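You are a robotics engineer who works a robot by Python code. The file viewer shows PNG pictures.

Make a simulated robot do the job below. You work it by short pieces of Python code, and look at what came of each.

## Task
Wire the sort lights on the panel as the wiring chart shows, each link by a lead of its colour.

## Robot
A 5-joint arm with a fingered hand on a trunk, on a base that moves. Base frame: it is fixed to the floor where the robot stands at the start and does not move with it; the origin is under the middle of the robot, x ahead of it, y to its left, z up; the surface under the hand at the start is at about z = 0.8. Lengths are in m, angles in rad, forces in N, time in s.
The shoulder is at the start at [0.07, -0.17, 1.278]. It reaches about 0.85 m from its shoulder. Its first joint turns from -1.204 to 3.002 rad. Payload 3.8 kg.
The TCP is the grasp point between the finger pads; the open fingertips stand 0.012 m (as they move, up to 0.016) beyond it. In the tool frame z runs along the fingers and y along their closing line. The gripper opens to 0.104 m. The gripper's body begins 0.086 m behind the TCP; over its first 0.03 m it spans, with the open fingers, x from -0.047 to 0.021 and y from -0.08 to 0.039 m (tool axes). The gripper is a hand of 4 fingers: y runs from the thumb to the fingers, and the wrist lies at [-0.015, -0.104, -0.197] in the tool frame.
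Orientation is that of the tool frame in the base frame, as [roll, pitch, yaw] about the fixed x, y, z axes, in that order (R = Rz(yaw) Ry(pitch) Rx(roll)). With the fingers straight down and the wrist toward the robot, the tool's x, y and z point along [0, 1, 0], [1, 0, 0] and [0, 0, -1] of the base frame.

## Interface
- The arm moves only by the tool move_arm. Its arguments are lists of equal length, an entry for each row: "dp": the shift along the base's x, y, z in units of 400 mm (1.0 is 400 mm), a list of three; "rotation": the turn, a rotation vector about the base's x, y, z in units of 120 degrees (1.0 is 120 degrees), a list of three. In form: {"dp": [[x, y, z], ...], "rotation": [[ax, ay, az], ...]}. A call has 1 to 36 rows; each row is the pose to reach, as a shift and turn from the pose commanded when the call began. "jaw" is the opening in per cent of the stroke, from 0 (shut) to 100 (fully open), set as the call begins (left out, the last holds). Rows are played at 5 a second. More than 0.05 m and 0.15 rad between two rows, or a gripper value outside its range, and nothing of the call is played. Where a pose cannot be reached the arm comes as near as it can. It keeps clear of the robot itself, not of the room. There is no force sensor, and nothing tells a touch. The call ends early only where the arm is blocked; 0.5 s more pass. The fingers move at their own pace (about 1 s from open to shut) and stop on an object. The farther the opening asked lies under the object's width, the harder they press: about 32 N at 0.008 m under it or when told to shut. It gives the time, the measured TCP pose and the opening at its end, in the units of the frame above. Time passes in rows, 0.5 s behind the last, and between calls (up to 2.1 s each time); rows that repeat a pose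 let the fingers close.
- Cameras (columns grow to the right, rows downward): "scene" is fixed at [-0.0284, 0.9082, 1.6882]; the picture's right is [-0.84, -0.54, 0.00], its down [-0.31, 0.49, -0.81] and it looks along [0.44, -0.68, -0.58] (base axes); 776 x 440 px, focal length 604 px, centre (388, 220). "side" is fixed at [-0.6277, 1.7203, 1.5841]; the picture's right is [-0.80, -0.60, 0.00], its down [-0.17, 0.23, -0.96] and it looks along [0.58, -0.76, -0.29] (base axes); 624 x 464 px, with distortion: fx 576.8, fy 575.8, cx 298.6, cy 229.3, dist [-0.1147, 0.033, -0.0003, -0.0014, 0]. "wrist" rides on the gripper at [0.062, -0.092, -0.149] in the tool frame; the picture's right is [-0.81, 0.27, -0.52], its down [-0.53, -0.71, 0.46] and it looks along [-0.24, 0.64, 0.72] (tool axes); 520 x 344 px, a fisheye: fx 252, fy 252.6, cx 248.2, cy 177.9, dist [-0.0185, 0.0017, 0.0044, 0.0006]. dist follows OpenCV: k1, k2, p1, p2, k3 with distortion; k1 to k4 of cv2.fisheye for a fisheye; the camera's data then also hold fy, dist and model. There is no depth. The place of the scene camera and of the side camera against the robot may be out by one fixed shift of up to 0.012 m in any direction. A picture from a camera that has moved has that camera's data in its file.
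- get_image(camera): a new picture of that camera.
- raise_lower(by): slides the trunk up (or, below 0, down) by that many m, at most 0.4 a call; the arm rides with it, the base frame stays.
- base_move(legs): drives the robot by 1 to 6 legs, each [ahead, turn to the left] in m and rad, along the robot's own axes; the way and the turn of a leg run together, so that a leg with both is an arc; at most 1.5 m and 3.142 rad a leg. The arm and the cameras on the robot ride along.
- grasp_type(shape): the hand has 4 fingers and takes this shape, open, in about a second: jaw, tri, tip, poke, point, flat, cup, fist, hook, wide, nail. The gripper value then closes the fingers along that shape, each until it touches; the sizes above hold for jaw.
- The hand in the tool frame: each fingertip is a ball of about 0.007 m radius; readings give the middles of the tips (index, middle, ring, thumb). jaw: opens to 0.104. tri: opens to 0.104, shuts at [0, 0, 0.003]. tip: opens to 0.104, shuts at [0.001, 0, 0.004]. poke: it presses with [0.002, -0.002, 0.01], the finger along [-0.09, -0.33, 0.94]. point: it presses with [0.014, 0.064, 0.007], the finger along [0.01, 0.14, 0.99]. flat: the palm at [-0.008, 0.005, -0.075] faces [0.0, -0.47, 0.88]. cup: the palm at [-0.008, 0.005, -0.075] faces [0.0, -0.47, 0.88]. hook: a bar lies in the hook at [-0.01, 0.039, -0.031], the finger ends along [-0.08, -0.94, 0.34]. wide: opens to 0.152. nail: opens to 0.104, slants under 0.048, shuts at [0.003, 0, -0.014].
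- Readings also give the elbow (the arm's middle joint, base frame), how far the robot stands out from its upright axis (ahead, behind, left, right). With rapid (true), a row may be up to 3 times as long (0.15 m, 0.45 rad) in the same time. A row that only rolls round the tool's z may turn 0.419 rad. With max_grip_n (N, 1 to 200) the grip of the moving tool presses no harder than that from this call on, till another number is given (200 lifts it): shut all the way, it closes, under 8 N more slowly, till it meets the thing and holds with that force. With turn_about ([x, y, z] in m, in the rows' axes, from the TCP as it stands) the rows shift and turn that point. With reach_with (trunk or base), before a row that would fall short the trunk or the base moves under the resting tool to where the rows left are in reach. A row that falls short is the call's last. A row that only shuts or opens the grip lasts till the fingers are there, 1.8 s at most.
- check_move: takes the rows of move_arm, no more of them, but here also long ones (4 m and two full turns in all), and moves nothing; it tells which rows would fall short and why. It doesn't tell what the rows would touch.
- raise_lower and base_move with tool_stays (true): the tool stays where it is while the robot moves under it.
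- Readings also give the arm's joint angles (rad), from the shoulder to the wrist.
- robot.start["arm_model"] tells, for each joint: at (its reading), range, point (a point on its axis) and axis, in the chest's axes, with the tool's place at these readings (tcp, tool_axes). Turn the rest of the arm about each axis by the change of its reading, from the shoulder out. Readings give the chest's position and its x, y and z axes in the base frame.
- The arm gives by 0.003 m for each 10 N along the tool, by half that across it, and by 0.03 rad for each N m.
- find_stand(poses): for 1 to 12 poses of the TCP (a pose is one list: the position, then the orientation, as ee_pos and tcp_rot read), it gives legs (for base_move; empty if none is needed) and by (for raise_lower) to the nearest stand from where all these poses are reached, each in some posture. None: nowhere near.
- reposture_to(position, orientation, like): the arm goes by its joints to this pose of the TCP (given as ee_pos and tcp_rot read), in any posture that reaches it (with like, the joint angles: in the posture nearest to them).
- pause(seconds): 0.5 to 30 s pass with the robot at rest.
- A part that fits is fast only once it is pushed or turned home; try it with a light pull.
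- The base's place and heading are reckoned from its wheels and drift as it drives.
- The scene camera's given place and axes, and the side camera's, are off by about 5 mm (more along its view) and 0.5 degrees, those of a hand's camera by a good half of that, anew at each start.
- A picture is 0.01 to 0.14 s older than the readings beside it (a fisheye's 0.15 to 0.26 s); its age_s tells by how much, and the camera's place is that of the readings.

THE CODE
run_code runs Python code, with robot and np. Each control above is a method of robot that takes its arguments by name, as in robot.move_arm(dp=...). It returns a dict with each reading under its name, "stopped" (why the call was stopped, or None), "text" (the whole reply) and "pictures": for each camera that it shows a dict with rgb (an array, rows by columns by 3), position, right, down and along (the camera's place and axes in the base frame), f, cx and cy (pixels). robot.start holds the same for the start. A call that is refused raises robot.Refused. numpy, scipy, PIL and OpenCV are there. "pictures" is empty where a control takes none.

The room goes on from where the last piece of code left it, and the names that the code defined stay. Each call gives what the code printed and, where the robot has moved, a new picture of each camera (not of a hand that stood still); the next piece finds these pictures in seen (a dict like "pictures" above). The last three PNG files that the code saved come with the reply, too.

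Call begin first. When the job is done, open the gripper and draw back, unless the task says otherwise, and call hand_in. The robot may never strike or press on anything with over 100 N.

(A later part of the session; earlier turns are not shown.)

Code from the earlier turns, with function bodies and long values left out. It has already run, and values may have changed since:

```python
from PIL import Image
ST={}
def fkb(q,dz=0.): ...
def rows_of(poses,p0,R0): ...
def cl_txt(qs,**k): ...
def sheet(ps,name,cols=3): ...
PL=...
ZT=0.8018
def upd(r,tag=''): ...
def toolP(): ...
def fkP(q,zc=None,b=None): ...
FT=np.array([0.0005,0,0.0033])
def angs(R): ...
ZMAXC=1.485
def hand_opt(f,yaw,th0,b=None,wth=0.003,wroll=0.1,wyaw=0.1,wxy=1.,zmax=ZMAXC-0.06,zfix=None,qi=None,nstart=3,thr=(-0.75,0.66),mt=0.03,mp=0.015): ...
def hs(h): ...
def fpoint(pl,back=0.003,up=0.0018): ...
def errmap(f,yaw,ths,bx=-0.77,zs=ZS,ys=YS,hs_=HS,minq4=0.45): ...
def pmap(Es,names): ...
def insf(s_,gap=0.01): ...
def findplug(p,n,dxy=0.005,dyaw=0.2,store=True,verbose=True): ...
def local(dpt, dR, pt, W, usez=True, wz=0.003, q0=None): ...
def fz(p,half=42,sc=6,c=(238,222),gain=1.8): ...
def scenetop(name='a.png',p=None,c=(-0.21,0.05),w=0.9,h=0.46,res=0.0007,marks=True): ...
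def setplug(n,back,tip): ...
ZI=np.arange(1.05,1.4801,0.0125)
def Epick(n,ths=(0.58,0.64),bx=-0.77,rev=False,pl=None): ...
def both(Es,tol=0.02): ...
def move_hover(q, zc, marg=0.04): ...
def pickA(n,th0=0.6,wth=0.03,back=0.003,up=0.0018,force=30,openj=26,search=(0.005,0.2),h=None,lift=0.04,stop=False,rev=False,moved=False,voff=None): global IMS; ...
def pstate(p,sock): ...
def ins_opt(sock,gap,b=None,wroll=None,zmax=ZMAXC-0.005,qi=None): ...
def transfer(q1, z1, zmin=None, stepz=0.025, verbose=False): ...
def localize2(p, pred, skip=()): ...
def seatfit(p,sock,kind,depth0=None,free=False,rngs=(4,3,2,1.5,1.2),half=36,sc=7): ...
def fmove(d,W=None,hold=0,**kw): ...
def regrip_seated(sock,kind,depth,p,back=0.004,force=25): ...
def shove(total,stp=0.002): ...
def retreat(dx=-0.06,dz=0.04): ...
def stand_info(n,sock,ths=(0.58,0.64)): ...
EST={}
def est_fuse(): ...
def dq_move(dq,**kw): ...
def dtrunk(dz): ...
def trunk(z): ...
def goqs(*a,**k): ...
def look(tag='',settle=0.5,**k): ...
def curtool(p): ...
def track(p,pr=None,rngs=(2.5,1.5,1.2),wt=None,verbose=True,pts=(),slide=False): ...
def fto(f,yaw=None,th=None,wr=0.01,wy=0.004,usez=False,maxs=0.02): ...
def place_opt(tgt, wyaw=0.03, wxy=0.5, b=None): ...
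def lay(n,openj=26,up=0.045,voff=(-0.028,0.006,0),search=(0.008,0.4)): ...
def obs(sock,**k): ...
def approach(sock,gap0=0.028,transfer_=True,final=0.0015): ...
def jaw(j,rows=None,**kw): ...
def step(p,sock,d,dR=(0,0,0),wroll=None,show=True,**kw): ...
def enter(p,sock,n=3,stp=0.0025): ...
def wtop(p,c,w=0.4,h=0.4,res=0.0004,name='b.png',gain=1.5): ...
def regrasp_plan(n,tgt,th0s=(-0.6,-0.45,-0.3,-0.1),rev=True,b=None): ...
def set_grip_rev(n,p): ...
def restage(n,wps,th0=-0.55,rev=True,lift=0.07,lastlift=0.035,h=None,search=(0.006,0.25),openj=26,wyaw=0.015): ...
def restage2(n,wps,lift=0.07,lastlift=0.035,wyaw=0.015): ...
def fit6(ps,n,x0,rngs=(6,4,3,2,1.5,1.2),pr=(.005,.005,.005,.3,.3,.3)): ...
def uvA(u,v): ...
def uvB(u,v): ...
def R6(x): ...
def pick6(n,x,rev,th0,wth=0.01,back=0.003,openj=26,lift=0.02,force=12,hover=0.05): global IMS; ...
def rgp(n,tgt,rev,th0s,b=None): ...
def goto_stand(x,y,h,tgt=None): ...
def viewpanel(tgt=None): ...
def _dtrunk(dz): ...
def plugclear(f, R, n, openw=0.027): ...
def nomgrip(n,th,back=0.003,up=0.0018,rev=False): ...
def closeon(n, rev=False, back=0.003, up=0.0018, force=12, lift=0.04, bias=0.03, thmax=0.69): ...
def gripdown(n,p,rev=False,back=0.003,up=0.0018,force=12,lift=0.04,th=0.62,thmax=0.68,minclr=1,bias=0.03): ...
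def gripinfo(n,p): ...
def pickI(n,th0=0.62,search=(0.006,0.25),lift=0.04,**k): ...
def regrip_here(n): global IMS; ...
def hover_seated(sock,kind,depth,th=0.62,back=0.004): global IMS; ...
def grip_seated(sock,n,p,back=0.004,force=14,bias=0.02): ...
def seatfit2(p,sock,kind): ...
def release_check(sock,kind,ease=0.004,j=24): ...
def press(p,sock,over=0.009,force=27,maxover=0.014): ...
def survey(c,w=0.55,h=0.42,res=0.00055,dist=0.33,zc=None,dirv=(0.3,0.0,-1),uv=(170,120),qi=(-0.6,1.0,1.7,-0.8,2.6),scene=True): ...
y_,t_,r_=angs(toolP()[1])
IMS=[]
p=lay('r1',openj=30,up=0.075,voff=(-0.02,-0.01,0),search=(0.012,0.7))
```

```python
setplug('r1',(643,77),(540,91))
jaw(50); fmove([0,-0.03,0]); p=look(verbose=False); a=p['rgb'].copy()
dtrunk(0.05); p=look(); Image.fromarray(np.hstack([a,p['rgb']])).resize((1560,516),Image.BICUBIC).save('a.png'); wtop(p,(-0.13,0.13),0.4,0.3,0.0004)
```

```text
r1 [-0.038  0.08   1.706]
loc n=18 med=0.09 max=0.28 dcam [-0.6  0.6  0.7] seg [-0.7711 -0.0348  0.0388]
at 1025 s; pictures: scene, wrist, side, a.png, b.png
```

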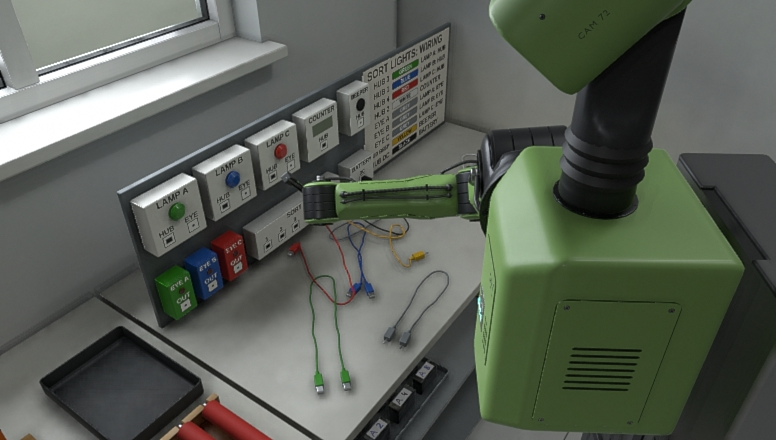

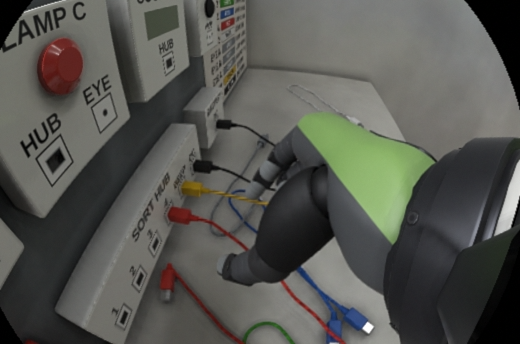

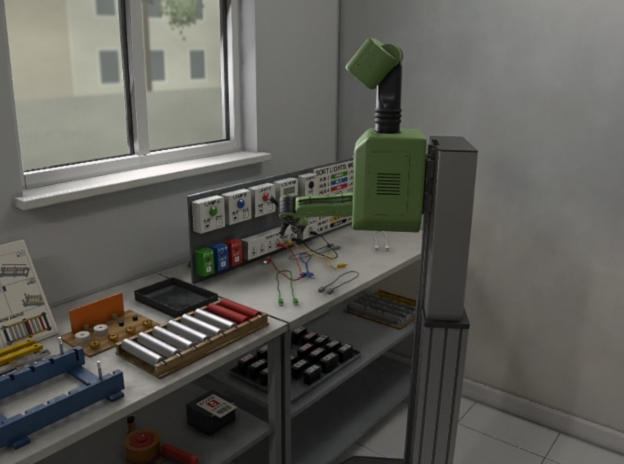

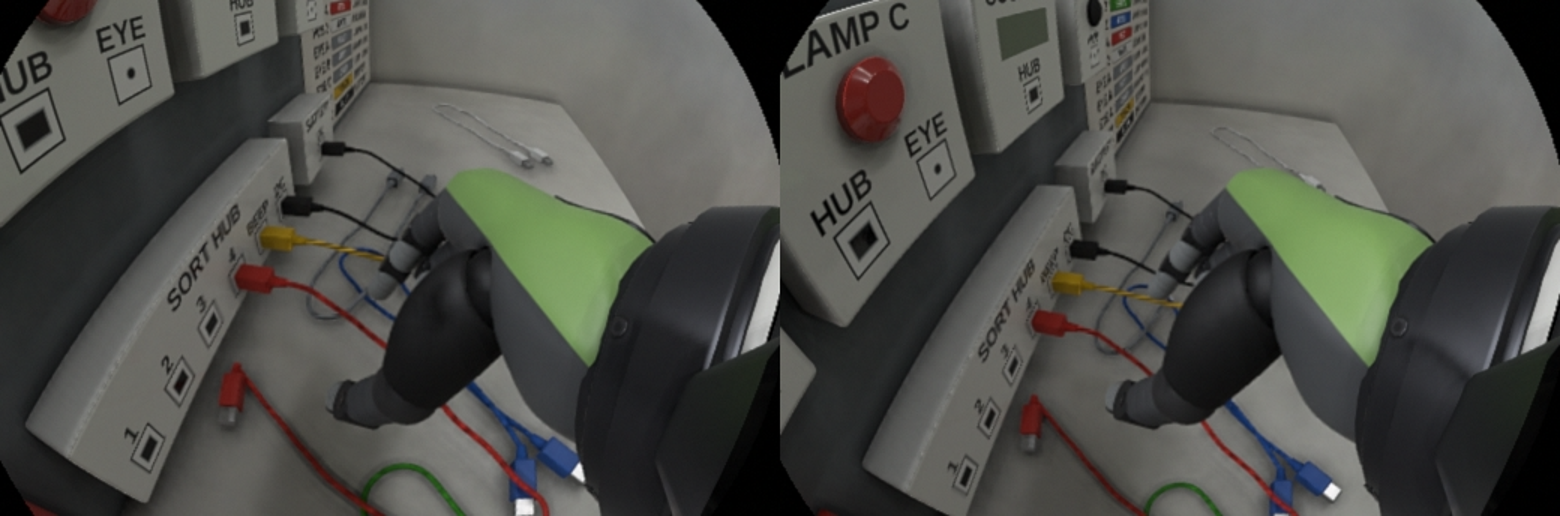

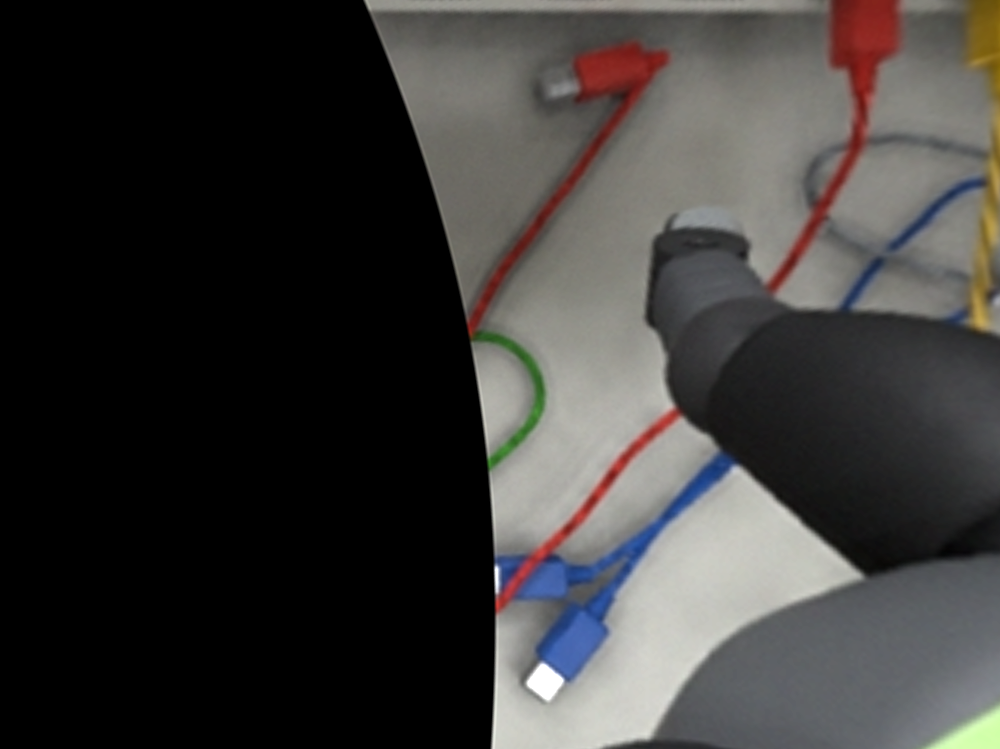

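```python
PL['r1']=[-0.009,0.087,1.8]
def plan_drag(wps,zc,yaw0,th0,z=0.0074,stepl=0.015,wyaw=0.004,wth=0.01):
    wps=np.array(wps,float); L=np.r_[0,np.cumsum(np.linalg.norm(np.diff(wps[:,:2],axis=0),axis=1))]; out=[]; qi=None
    for s in np.linspace(0,L[-1],int(np.ceil(L[-1]/stepl))+1):
        w=[np.interp(s,L,wps[:,i]) for i in range(wps.shape[1])]
        h=hand_opt([w[0],w[1],ZT+z],w[2],th0,wth=wth,wyaw=wyaw,wroll=0.05,zfix=zc,qi=qi,zmax=ZMAXC,thr=(-0.5,0.6)); qi=h['q']; out.append(h)
    return out
for zc in (1.22,1.27):
    D=plan_drag([(-0.075,0.08,0.3),(-0.085,0.2,0.7),(-0.12,0.29,1.1)],zc,0.3,0.55)
    for h in D[::3]+[D[-1]]: print(h['f'].round(3),hs(h),cl_txt([h['q']],zc=zc,skip=('tip','ring','thumb')))
```

```text
[-0.075  0.08   0.809] q [ 0.04  0.86  1.43 -1.51  2.43] zc 1.220 err [ 0.  0. -0.] dyaw -0.44 th 0.60 roll -0.01 [(0.033, 'palm2'), (0.07, 'cam'), (0.777, 'upper')]
[-0.079  0.123  0.809] q [-0.04  0.86  1.57 -1.43  2.35] zc 1.220 err [ 0.  0. -0.] dyaw -0.38 th 0.60 roll -0.01 [(0.033, 'palm2'), (0.094, 'cam'), (0.768, 'upper')]
[-0.082  0.167  0.809] q [-0.09  0.84  1.66 -1.34  2.25] zc 1.220 err [ 0.  0. -0.] dyaw -0.31 th 0.60 roll -0.01 [(0.033, 'palm2'), (0.097, 'palm2'), (0.764, 'upper')]
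[-0.089  0.209  0.809] q [-0.11  0.81  1.73 -1.27  2.13] zc 1.220 err [-0.  0. -0.] dyaw -0.29 th 0.60 roll -0.00 [(0.033, 'palm2'), (0.098, 'palm2'), (0.767, 'upper')]
[-0.104  0.25   0.809] q [-0.13  0.78  1.81 -1.23  2.02] zc 1.220 err [-0.  0. -0.] dyaw -0.32 th 0.59 roll -0.00 [(0.034, 'palm2'), (0.107, 'palm2'), (0.771, 'upper')]
[-0.12   0.29   0.809] q [-0.13  0.72  1.87 -1.2   1.89] zc 1.220 err [-0.  0. -0.] dyaw -0.36 th 0.58 roll -0.00 [(0.034, 'palm2'), (0.115, 'palm2'), (0.782, 'upper')]
[-0.12   0.29   0.809] q [-0.13  0.72  1.87 -1.2   1.89] zc 1.220 err [-0.  0. -0.] dyaw -0.36 th 0.58 roll -0.00 [(0.034, 'palm2'), (0.115, 'palm2'), (0.782, 'upper')]
[-0.075  0.08   0.809] q [-0.09  0.86  1.37 -1.16  2.36] zc 1.270 err [ 0.  0. -0.] dyaw -0.18 th 0.60 roll -0.00 [(0.033, 'palm2'), (0.094, 'palm2'), (0.762, 'upper')]
[-0.079  0.123  0.809] q [-0.13  0.85  1.46 -1.1   2.26] zc 1.270 err [ 0.  0. -0.] dyaw -0.14 th 0.59 roll -0.00 [(0.034, 'palm2'), (0.092, 'palm2'), (0.759, 'upper')]
[-0.082  0.167  0.809] q [-0.14  0.81  1.53 -1.05  2.14] zc 1.270 err [-0.  0. -0.] dyaw -0.13 th 0.58 roll -0.00 [(0.034, 'palm2'), (0.09, 'palm2'), (0.764, 'upper')]
[-0.089  0.209  0.809] q [-0.13  0.77  1.59 -1.02  2.01] zc 1.270 err [-0.  0. -0.] dyaw -0.14 th 0.57 roll -0.00 [(0.035, 'palm2'), (0.09, 'palm2'), (0.772, 'upper')]
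[-0.104  0.25   0.809] q [-0.15  0.73  1.66 -0.99  1.91] zc 1.270 err [-0.  0. -0.] dyaw -0.18 th 0.57 roll -0.00 [(0.035, 'palm2'), (0.099, 'palm2'), (0.778, 'upper')]
[-0.12   0.29   0.809] q [-0.15  0.67  1.72 -0.98  1.79] zc 1.270 err [-0.  0. -0.] dyaw -0.25 th 0.57 roll -0.00 [(0.035, 'palm2'), (0.109, 'palm2'), (0.79, 'upper')]
[-0.12   0.29   0.809] q [-0.15  0.67  1.72 -0.98  1.79] zc 1.270 err [-0.  0. -0.] dyaw -0.25 th 0.57 roll -0.00 [(0.035, 'palm2'), (0.109, 'palm2'), (0.79, 'upper')]
at 1025 s; pictures: none, as the robot has not moved
```

```python
def do_drag(D,zc,z=0.0076,hover=0.04,nseg=4,up=0.05):
    global IMS
    IMS=[]; jaw(0,max_grip_n=5); move_hover(D[0]['q'],zc+hover,marg=0.03); p=look(verbose=False); f=p['tp']+p['tR']@FT
    fmove(np.r_[(D[0]['f']-f)[:2],0]); dtrunk(ZT+z+0.008-f[2]); p=look(verbose=False); f=p['tp']+p['tR']@FT; dtrunk(ZT+z-f[2])
    idx=np.linspace(0,len(D)-1,nseg+1).round().astype(int)
    for a,b in zip(idx[:-1],idx[1:]):
        p=look(verbose=False); f=p['tp']+p['tR']@FT; print('at',f.round(4),'h %.1f'%((f[2]-ZT)*1000),p['ok']); IMS.append(fz(p))
        if abs(f[2]-ZT-z)>0.0006: dtrunk(ZT+z-f[2])
        q0=ST['q'].copy(); p0,R0=fkb(q0); off=q0-D[a]['q']; z0=(lambda pr:(pr[0]+pr[1]@FT)[2])(fkP(q0)); qs=[]
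        for i in range(a+1,b+1):
            q=D[i]['q']+off; zz=(lambda pr:(pr[0]+pr[1]@FT)[2])(fkP(q)); q=q+local(np.array([0,0,z0-zz]),np.zeros(3),FT,np.eye(3)*0.01,False,q0=q)[0]; qs.append(q)
        qs2=[]; qa=q0
        for q in qs: qs2+= [(qa+q)/2,q]; qa=q
        dp,ro=rows_of([fkb(q) for q in qs2],p0,R0); r=upd(robot.move_arm(dp=dp,rotation=ro),'drag'); EST.clear()
        if r['stopped']: raise Exception(r['text'])
    p=look(verbose=False); f=p['tp']+p['tR']@FT; print('end',f.round(4)); IMS.append(fz(p)); return p
D=plan_drag([(-0.075,0.088,0.3),(-0.085,0.2,0.7),(-0.12,0.29,1.1)],1.27,0.3,0.55)
p=do_drag(D,1.27); sheet(IMS,'b.png',3); scenetop()
```

```text
at [-0.0749  0.0881  0.8105] h 8.7 True
at [-0.0801  0.1472  0.8103] h 8.5 True
at [-0.0843  0.1924  0.8102] h 8.4 True
at [-0.0979  0.2345  0.8097] h 7.9 True
end [-0.1198  0.2909  0.8098]
at 1046 s; pictures: scene, wrist, side, b.png, a.png
```

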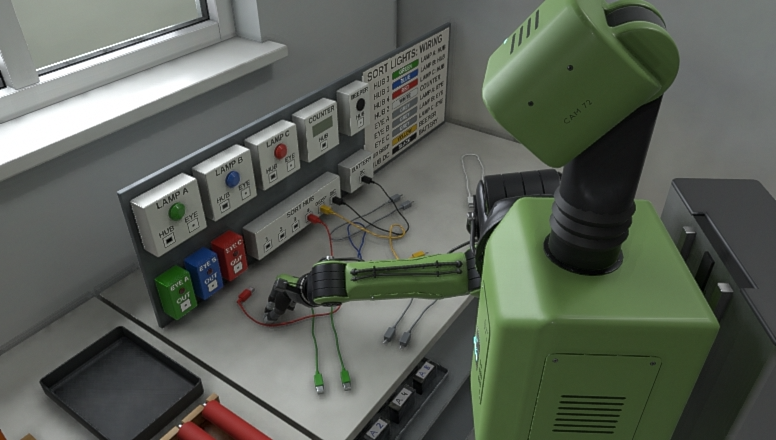

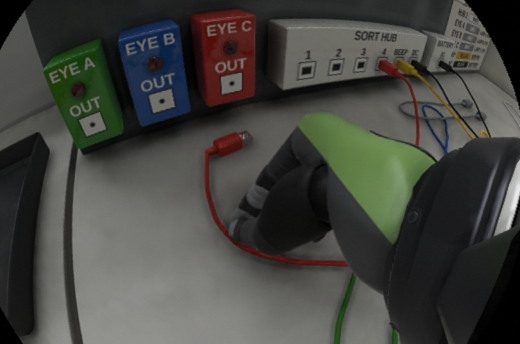

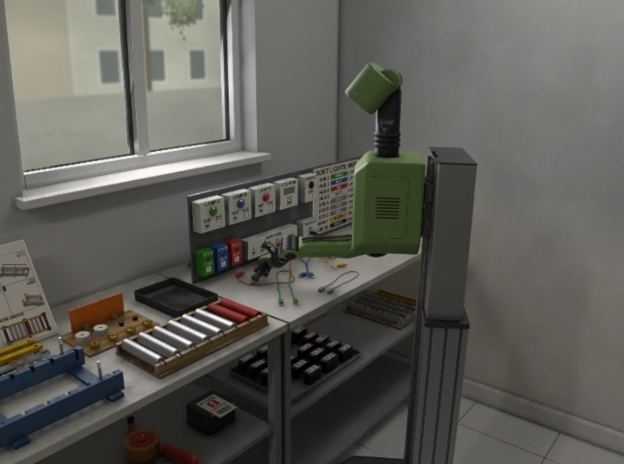

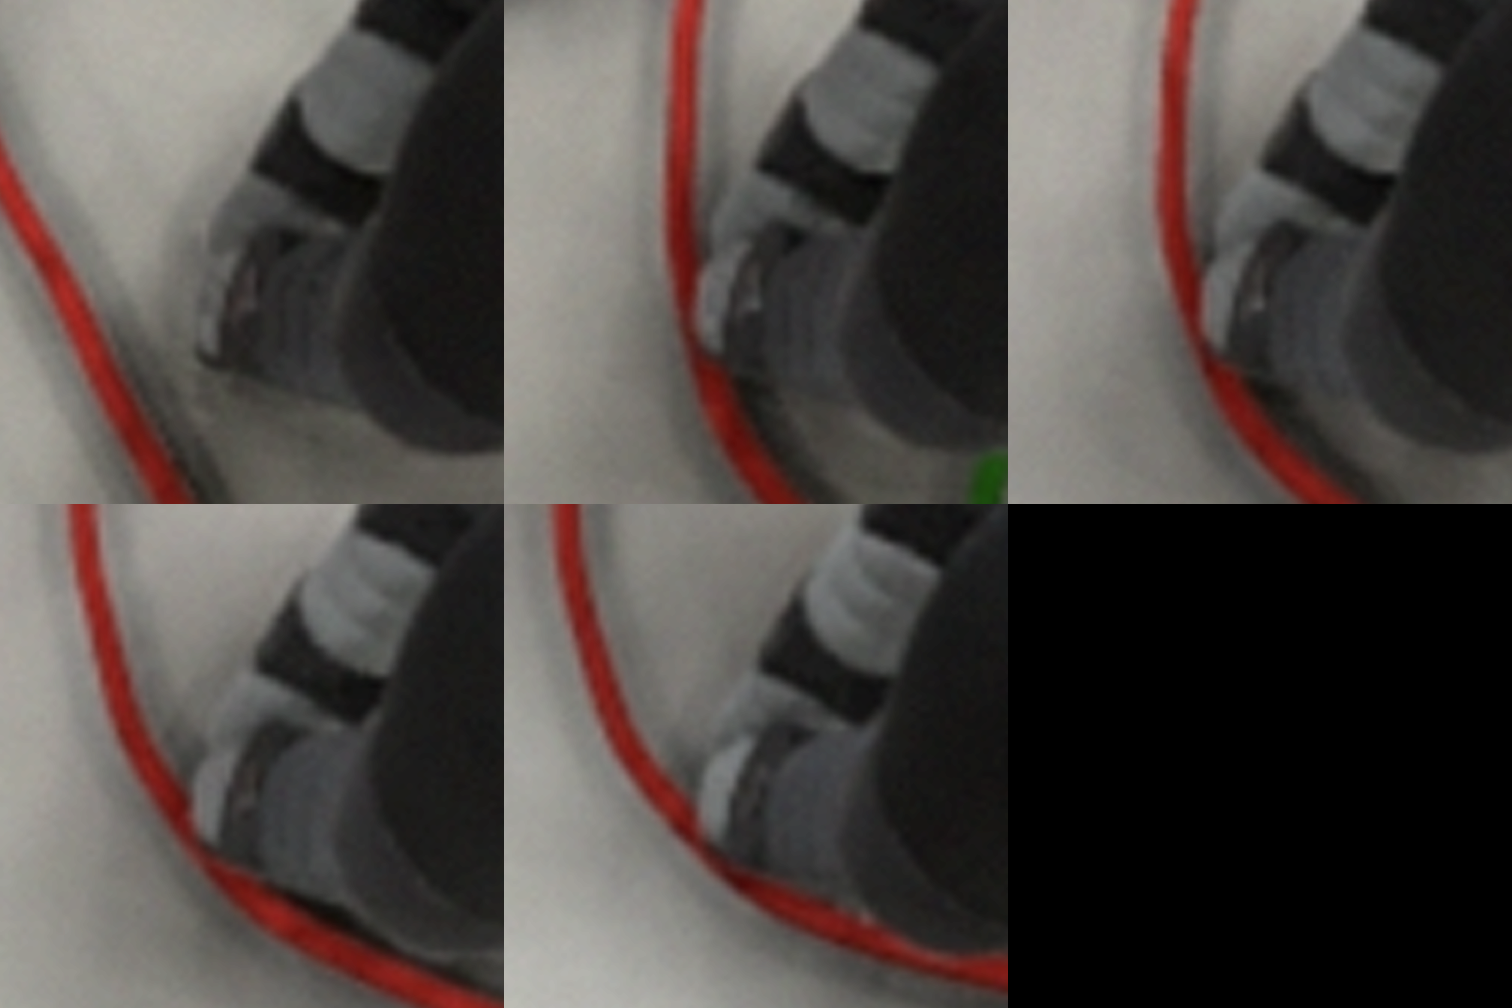

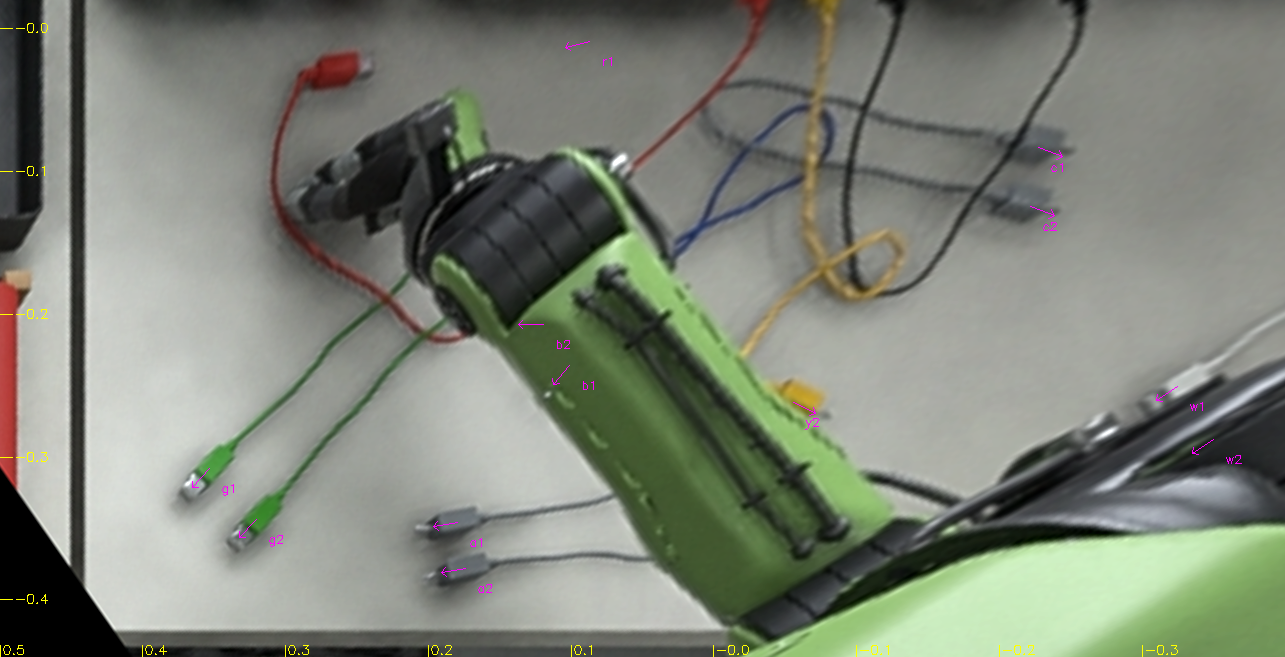

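```python
def drag_on(D,z=0.0076,nseg=2):
    idx=np.linspace(0,len(D)-1,nseg+1).round().astype(int)
    for a,b in zip(idx[:-1],idx[1:]):
        p=look(verbose=False); f=p['tp']+p['tR']@FT; print('at',f.round(4),'h %.1f'%((f[2]-ZT)*1000),p['ok'])
        if abs(f[2]-ZT-z)>0.0006: dtrunk(ZT+z-f[2])
        q0=ST['q'].copy(); p0,R0=fkb(q0); off=q0-D[a]['q']; z0=(lambda pr:(pr[0]+pr[1]@FT)[2])(fkP(q0)); qs=[]
        for i in range(a+1,b+1):
            q=D[i]['q']+off; zz=(lambda pr:(pr[0]+pr[1]@FT)[2])(fkP(q)); q=q+local(np.array([0,0,z0-zz]),np.zeros(3),FT,np.eye(3)*0.01,False,q0=q)[0]; qs.append(q)
        qs2=[]; qa=q0
        for q in qs: qs2+= [(qa+q)/2,q]; qa=q
        dp,ro=rows_of([fkb(q) for q in qs2],p0,R0); r=upd(robot.move_arm(dp=dp,rotation=ro),'drag'); EST.clear()
        if r['stopped']: raise Exception(r['text'])
    return look(verbose=False)
D=plan_drag([(-0.12,0.29,1.1),(-0.17,0.335,1.3),(-0.225,0.35,1.4)],1.27,0.3,0.55); print(hs(D[0]),hs(D[-1]))
p=drag_on(D); fmove([0.004,-0.004,0]); dtrunk(0.12)
p=survey((-0.19,0.2),zc=1.42)
```

```text
q [-0.15  0.67  1.72 -0.98  1.79] zc 1.270 err [-0.  0. -0.] dyaw -0.25 th 0.57 roll -0.00 q [-0.38  0.61  2.   -0.9   1.61] zc 1.270 err [-0.  0. -0.] dyaw -0.24 th 0.56 roll -0.00
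at [-0.1199  0.291   0.8098] h 8.0 True
at [-0.161   0.3281  0.8095] h 7.7 True
view q [-0.48  0.43  2.04 -1.29  2.95] tcp [-0.303  0.3    0.907] cam [-0.341  0.272  1.086] pix [176. 126.] [(0.079, 'tip'), (0.29, 'tip'), (0.791, 'upper')]
loc n=18 med=0.06 max=0.14 dcam [-0.7 -1.  -0.1] seg [-0.7702 -0.0352  0.0402]
at 1062 s; pictures: scene, wrist, side, a.png, b.png
```

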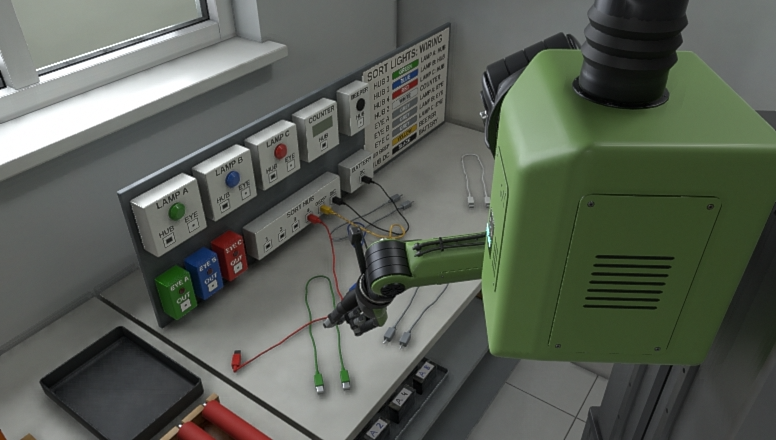

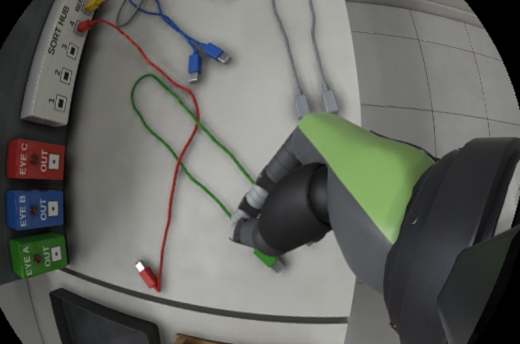

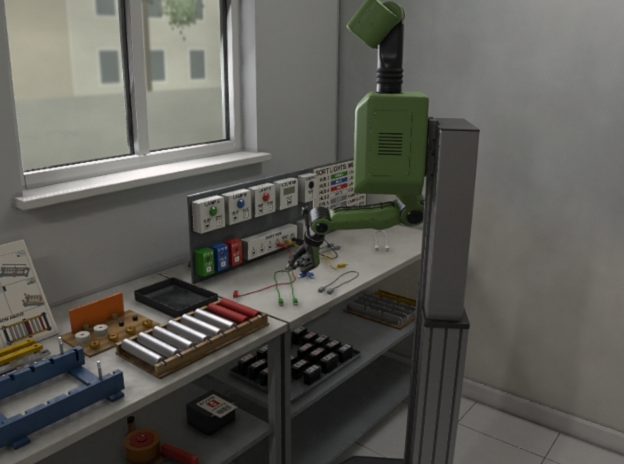

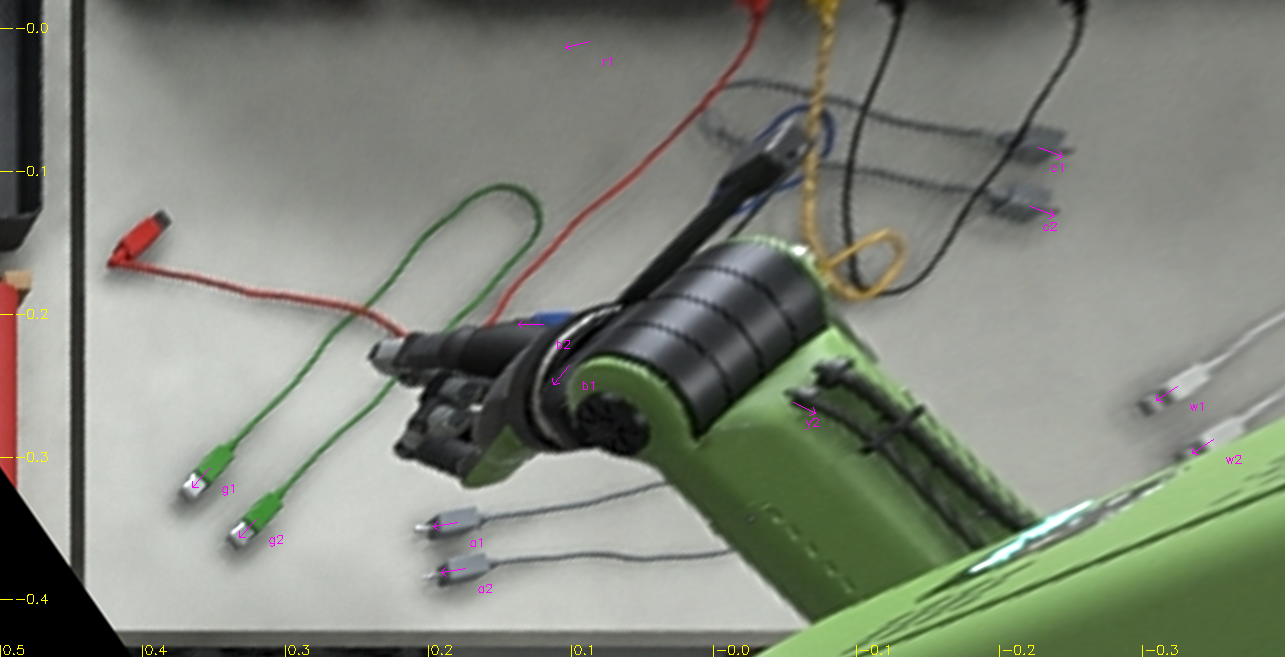

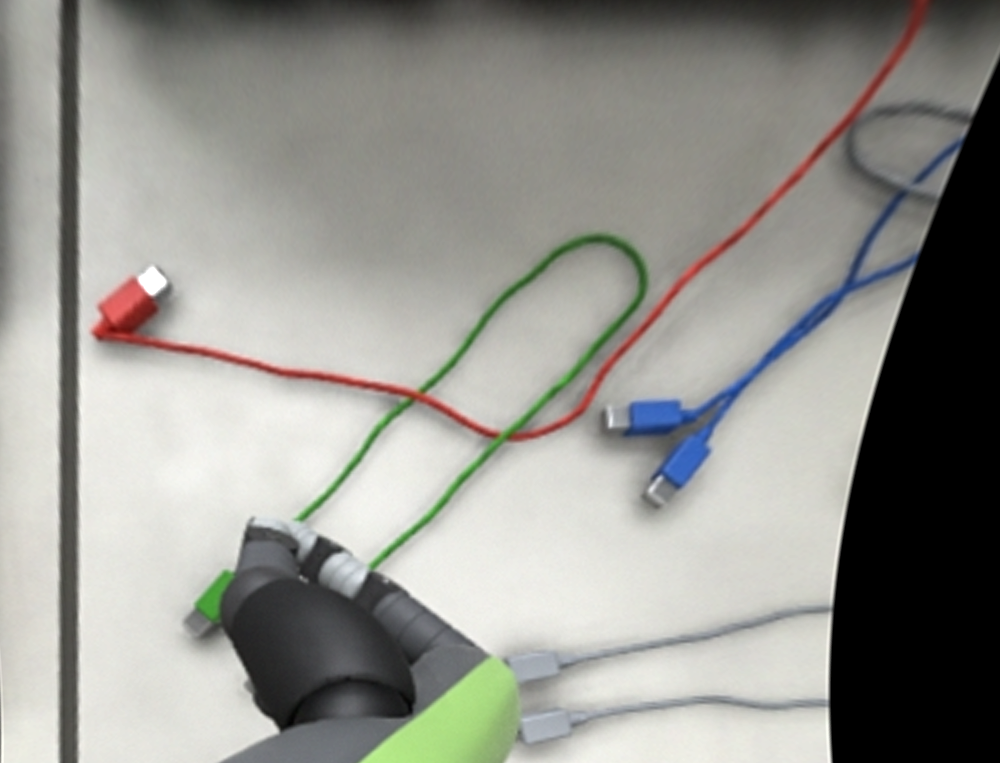

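```python
setplug('r1',(110,320),(163,272)); im=findplug(p,'r1',0.006,0.25)
for n in ['b1','b2']: findplug(p,n,0.008,0.25)
def Eins(s_,bx=-0.77,minq4=0.72):
    return np.maximum.reduce([errmap(insf(s_,-0.008),0,[0.62],zs=ZI,bx=bx,minq4=minq4+0.08),errmap(insf(s_,-0.008),0,[0.54],zs=ZI,bx=bx,minq4=minq4-0.05),errmap(insf(s_,0.03),0,[0.62],zs=ZI,bx=bx)])
Es=[Epick('g2'),Eins('H3'),Epick('b1'),Epick('b2'),Eins('H1')]; pmap(Es,['g2','H3','b1','b2','H1']); both(Es[:2]); both([Es[2],Es[4]]); both([Es[3],Es[4]]); both([Es[0],Es[1],Es[2],Es[4]])
```

```text
r1 [-0.147  0.404 -0.835]
r1 [-0.1498  0.4044 -0.8688] moved [-2.8 -0.  -1.9] score 9.9 q 0.63
b1 [-0.236   0.1009  2.4742] moved [-0.1 -0.5  1.8] score 10.2 q 0.47
b2 [-0.2102  0.117   1.6306] moved [-3.1 -2.2  3.3] score 9.8 q 0.49
      g2                                | H3                                | b1                                | b2                                | H1                               
  0.2 ................................. | .......................54........ | ................................. | ................................. | .........................654.....
  0.3 ................................. | .....................53211....... | ................................. | .........5....................... | .......................64211.....
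  0.4 ................................. | ...................6310024....... | ................................. | ........35........6433346........ | .....................6420014.....
  0.5 ........................664555... | ..................4100025........ | ................................. | ......1245.....53200000106....... | ....................5200024......
  0.6 ...................66331021322... | ................62000025......... | ................................. | .....012456..632000000000........ | ...................3000024.......
  0.7 ..................52102110011.... | ...............40000025.......... | ..................56............. | ...3111234564100000000005........ | .................51000014........
  0.8 .................10000020011..... | .............620000135........... | ..............54220001........... | .54211123442000000000025......... | ................30000134.........
  0.9 ...............4200000010001..... | ............500000246............ | ............340200000............ | 54320011221000000000136.......... | ..............610000135..........
  1.0 .66..........60000000000000...... | ...........30000035.............. | .........64110000000............. | 5421000111001122221246........... | .............400000236...........
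  1.1 .6..........51000000000000....... | .........520000236............... | ........520000000002............. | 42100000012234555455............. | ...........630000235.............
  1.2 6..........300000000000003....... | ........40001245................. | ......5200000000003.............. | 21000000234556...6............... | ..........51000135...............
  1.3 ..........200000000000013........ | ......6200125.................... | .....3100000000003............... | 10000003456...................... | .........3001345.................
  1.4 ........5200000012221134......... | .....510145...................... | ...62000000000023................ | 000000356........................ | ........20135....................
  1.5 .......5100001233443345.......... | ....50246........................ | ..510000000002356................ | 00000356......................... | .......1146......................
  1.6 ......4000012445665556........... | ....15........................... | .40000000012346.................. | 0000256.......................... | ......146........................
stand y 0.20 h 1.00 margin 1.0 cells 8
stand y 0.16 h 1.10 margin 1.4 cells 25
stand y 0.36 h 0.80 margin 2.0 cells 22
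stand y 0.20 h 1.00 margin 1.0 cells 8
at 1062 s; pictures: none, as the robot has not moved
```

```python
def chk(b,picks=(),socks=(),th=0.63):
    print('stand',np.round(b,2))
    for n in picks:
        h=hand_opt(fpoint(PL[n]),PL[n][2]+0.03,th,wth=0.02,zmax=ZMAXC-0.04,b=b); print('  ',n,hs(h),plugclear(h['f'],h['R'],n),cl_txt([h['q']],b=b,zc=h['zc'],skip=('tip','ring','thumb')))
    for s in socks:
        for t,g in ((0.63,0.028),(0.55,-0.008)):
            h=hand_opt(insf(s,g),0,t,wth=0.1,zmax=ZMAXC,b=b,mp=-0.01); print('  ',s,hs(h))
chk((-0.77,0.21,1.0),['g2','b1'],['H3','H1']); chk((-0.77,0.21,0.96),['g2','b1'],['H3','H1'])
```

```text
stand [-0.77  0.21  1.  ]
   g2 q [-0.43  0.33  1.62 -0.57  0.4 ] zc 1.445 err [-0.4  0.1 -0.1] dyaw -0.02 th -0.06 roll -0.02 [(10, 'g1:tip2'), (32, 'table')] [(0.056, 'palm2'), (0.291, 'palm2'), (0.707, 'upper')]
   b1 q [-0.97  1.22  1.1   0.95  1.65] zc 1.280 err [-0.  0.  0.] dyaw -0.00 th 0.63 roll -0.00 [(-3, 'b2:tip'), (10, 'table')] [(0.032, 'palm2'), (0.133, 'fore'), (0.619, 'upper')]
   H3 q [-0.16  0.82  1.14 -1.29  2.79] zc 1.384 err [-0. -0.  0.] dyaw 0.00 th 0.63 roll 0.00
   H3 q [ 0.06  0.8   0.84 -1.17  2.59] zc 1.393 err [-0. -0.  0.] dyaw 0.00 th 0.55 roll 0.00
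   H1 q [-0.04  0.83  1.43 -1.66  2.7 ] zc 1.299 err [-0. -0.  0.] dyaw 0.00 th 0.63 roll 0.00
   H1 q [ 0.13  0.81  1.19 -1.56  2.54] zc 1.307 err [-0. -0.  0.] dyaw 0.00 th 0.55 roll 0.00
stand [-0.77  0.21  0.96]
   g2 q [-0.4   0.3   1.62 -0.59  0.32] zc 1.445 err [-0.4  0.1 -0.1] dyaw -0.02 th -0.08 roll -0.01 [(10, 'g1:tip2'), (32, 'table')] [(0.056, 'palm2'), (0.292, 'palm2'), (0.713, 'upper')]
   b1 q [-0.97  1.27  1.15  0.92  1.67] zc 1.271 err [-0.  0.  0.] dyaw -0.00 th 0.63 roll -0.00 [(-3, 'b2:tip'), (10, 'table')] [(0.032, 'palm2'), (0.133, 'fore'), (0.61, 'upper')]
   H3 q [-0.14  0.83  1.23 -1.36  2.75] zc 1.363 err [-0. -0.  0.] dyaw 0.00 th 0.63 roll 0.00
   H3 q [ 0.07  0.8   0.95 -1.25  2.56] zc 1.372 err [-0. -0.  0.] dyaw 0.00 th 0.55 roll 0.00
   H1 q [ 0.01  0.85  1.52 -1.75  2.64] zc 1.263 err [-0. -0.  0.] dyaw 0.00 th 0.63 roll 0.00
   H1 q [ 0.17  0.83  1.3  -1.67  2.48] zc 1.267 err [-0. -0.  0.] dyaw 0.00 th 0.55 roll 0.00
at 1062 s; pictures: none, as the robot has not moved
```

```python
for b in [(-0.77,0.21,1.0),(-0.77,0.25,0.95),(-0.77,0.28,0.9),(-0.77,0.24,1.0)]:
    h=hand_opt(fpoint(PL['g2']),PL['g2'][2]+0.03,0.63,wth=0.05,zmax=ZMAXC-0.04,b=b,qi=[-0.9,1.1,1.6,0.4,1.6]); print(b,hs(h),plugclear(h['f'],h['R'],'g2'),cl_txt([h['q']],b=b,zc=h['zc'],skip=('tip','ring','thumb')))
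    for t,g in ((0.63,0.028),(0.55,-0.008)):
        h=hand_opt(insf('H3',g),0,t,wth=0.1,zmax=ZMAXC,b=b,mp=-0.01); print('     H3',hs(h))
```

```text
(-0.77, 0.21, 1.0) q [-0.89  1.26  1.97 -0.    1.78] zc 1.248 err [-0. -0.  0.] dyaw -0.00 th 0.63 roll -0.00 [(7, 'g1:tip2'), (10, 'table')] [(0.032, 'palm2'), (0.252, 'palm2'), (0.63, 'upper')]
     H3 q [-0.16  0.82  1.14 -1.29  2.79] zc 1.384 err [-0. -0.  0.] dyaw 0.00 th 0.63 roll 0.00
     H3 q [ 0.06  0.8   0.84 -1.17  2.59] zc 1.393 err [-0. -0.  0.] dyaw 0.00 th 0.55 roll 0.00
(-0.77, 0.25, 0.95) q [-0.93  1.25  1.92  0.09  1.72] zc 1.259 err [-0. -0.  0.] dyaw -0.00 th 0.63 roll -0.00 [(7, 'g1:tip2'), (10, 'table')] [(0.032, 'palm2'), (0.252, 'palm2'), (0.646, 'upper')]
     H3 q [-0.17  0.83  1.12 -1.22  2.77] zc 1.385 err [-0. -0.  0.] dyaw 0.00 th 0.63 roll 0.00
     H3 q [ 0.07  0.8   0.81 -1.11  2.56] zc 1.393 err [-0. -0.  0.] dyaw 0.00 th 0.55 roll 0.00
(-0.77, 0.28, 0.9) q [-0.95  1.27  1.89  0.15  1.7 ] zc 1.261 err [-0. -0.  0.] dyaw -0.00 th 0.63 roll -0.00 [(7, 'g1:tip2'), (10, 'table')] [(0.032, 'palm2'), (0.252, 'palm2'), (0.658, 'upper')]
     H3 q [-0.16  0.84  1.12 -1.19  2.73] zc 1.380 err [-0. -0.  0.] dyaw 0.00 th 0.63 roll 0.00
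     H3 q [ 0.08  0.81  0.82 -1.08  2.51] zc 1.386 err [-0. -0.  0.] dyaw 0.00 th 0.55 roll 0.00
(-0.77, 0.24, 1.0) q [-0.92  1.19  1.88  0.09  1.7 ] zc 1.272 err [-0. -0.  0.] dyaw -0.00 th 0.63 roll -0.00 [(7, 'g1:tip2'), (10, 'table')] [(0.032, 'palm2'), (0.252, 'palm2'), (0.647, 'upper')]
     H3 q [-0.18  0.81  1.05 -1.18  2.81] zc 1.402 err [-0. -0.  0.] dyaw 0.00 th 0.63 roll 0.00
     H3 q [ 0.07  0.8   0.71 -1.05  2.59] zc 1.409 err [-0. -0.  0.] dyaw 0.00 th 0.55 roll 0.00
at 1062 s; pictures: none, as the robot has not moved
```

```python
_hand_opt0=hand_opt
def hand_opt(f,yaw,th0,**k):
    h=_hand_opt0(f,yaw,th0,**k)
    if k.get('qi') is None and th0>0.4 and (abs(h['th']-th0)>0.03 or np.abs(h['err']).max()>0.001 or abs(h['dyaw'])>0.02):
        for qi in ([-0.9,1.1,1.6,0.4,1.6],[0,0.85,1.2,-1.2,2.4],[-0.5,1.1,1.7,-0.6,2.2]):
            g=_hand_opt0(f,yaw,th0,**dict(k,qi=qi))
            if g['cost']<h['cost']: h=g
    return h
p=goto_stand(-0.77,0.23,0.96)
p=pickI('g2',th0=0.64,search=(0.008,0.3),openj=25)
```

```text
base [-0.7691  0.2279  0.9513] t 1075.8
view q [-0.88  1.4   1.87 -1.02 -0.67] tcp [-0.084  0.114  1.029] cam [-0.242  0.075  1.117] pix [174. 117.] [(0.186, 'palm2'), (0.073, 'tip'), (0.652, 'upper')]
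loc n=30 med=0.10 max=0.30 dcam [ 1.3  2.2 -0.9] seg [-0.7683 -0.0349  0.0437]
base [-0.768   0.2288  0.9553]
pick g2 q [-0.9   1.26  1.98  0.01  1.77] zc 1.247 err [-0. -0.  0.] dyaw -0.00 th 0.64 roll -0.00
loc n=6 med=0.05 max=0.11 dcam [ 0.   1.4 -0.5] seg [-0.7683 -0.0346  0.0439]
g2 [-0.3418  0.3193  2.3824] moved [ 1.8 -0.8  0.4] score 8.4 q 0.59
replan q [-0.9   1.29  1.96  0.05  1.77] zc 1.244 err [-0. -0.  0.] dyaw -0.00 th 0.64 roll -0.00
clear [(7, 'g1:tip2'), (10, 'table')]
  align d [-2.  -0.7  0. ] dR [-1.  1. -3.] dz 0.0 left [  2. -12.   2.]
err(along,left,up) [-0.5  0.3 20. ] dyaw 0.003 th 0.65 roll 0.003
g2 [-0.3416  0.3192  2.4087] moved [ 0.2 -0.   1.5] score 0.0 q 0.48
err(along,left,up) [0.6 0.1 0.3] dyaw -0.024 th 0.65 roll 0.005
  square: dz -1.9 left [-0.  0. -0.]
g2 [-0.3414  0.3189  2.3888] moved [ 0.2 -0.3 -1.1] score 0.0 q 0.48
err(along,left,up) [-0.6  0.1  0.3] dyaw 0.014 th 0.65 roll -0.004
grip 0.0121 [0.0009, 0.0107, 0.0036] [-0.0002, -0.015, 0.0031]
g2 [-0.3432  0.317   2.4265] moved [-1.8 -1.9  2.2] score 6.6 q 0.51
grip 0.0123
grip: pinch in plug frame [-3.7 -2.3  2. ] yaw in hand 0.002 q 0.52
  inhand d(mm) [ 0.3 -0.3 -0. ] rot(deg r,p,y) [-0.1 -2.3 -0.6] q 0.57
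skew 0.009 pinch [-4.  -2.   2.1] th 0.61
at 1105 s; pictures: scene, wrist, side
```

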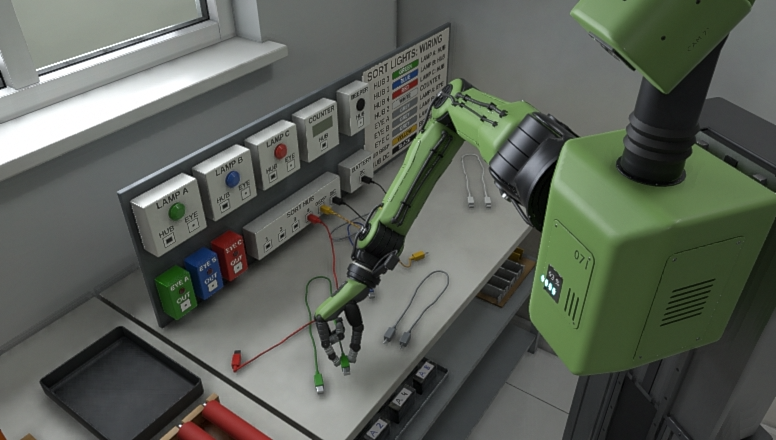

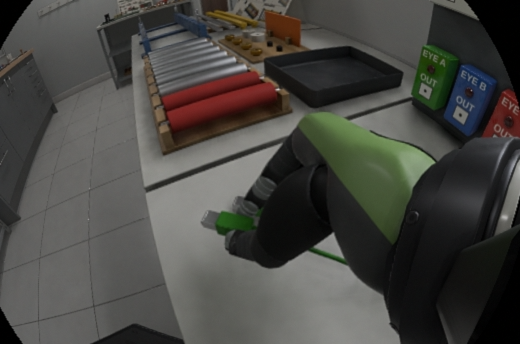

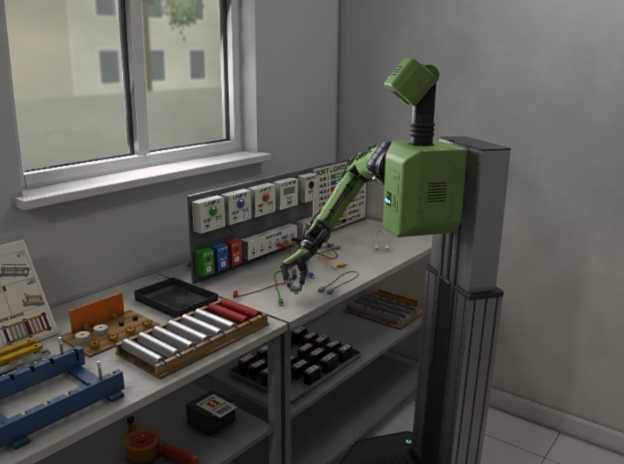

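```python
IMS=[]; jaw(0,rows=2,max_grip_n=14)
dtrunk(0.09)
q1,z1=ins_opt('H3',0.07); transfer(q1,min(ZMAXC,z1+0.07),verbose=True)
p=obs('H3'); scenetop('b.png'); sheet(IMS,'a.png',1)
```

```text
ins H3 q [-0.33  0.81  1.37 -1.37  2.87] zc 1.389 err [ 0. -0.  0.] [ 0.  0. -0.] [(0.061, 'ring'), (0.108, 'thumb'), (0.688, 'upper')]
    [-0.278  0.264  0.926]
    [-0.218  0.197  0.926]
    [-0.158  0.129  0.926]
    [-0.099  0.064  0.926]
  inhand d(mm) [ 0.2 -0.9  0.1] rot(deg r,p,y) [ 0.1 -1.2  0.6] q 0.57
tip(x,y,z) [-71.37  -1.09  70.55]  roll,pitch,yaw [0.2 1.5 1.4] n 16
at 1122 s; pictures: scene, wrist, side, b.png, a.png
```

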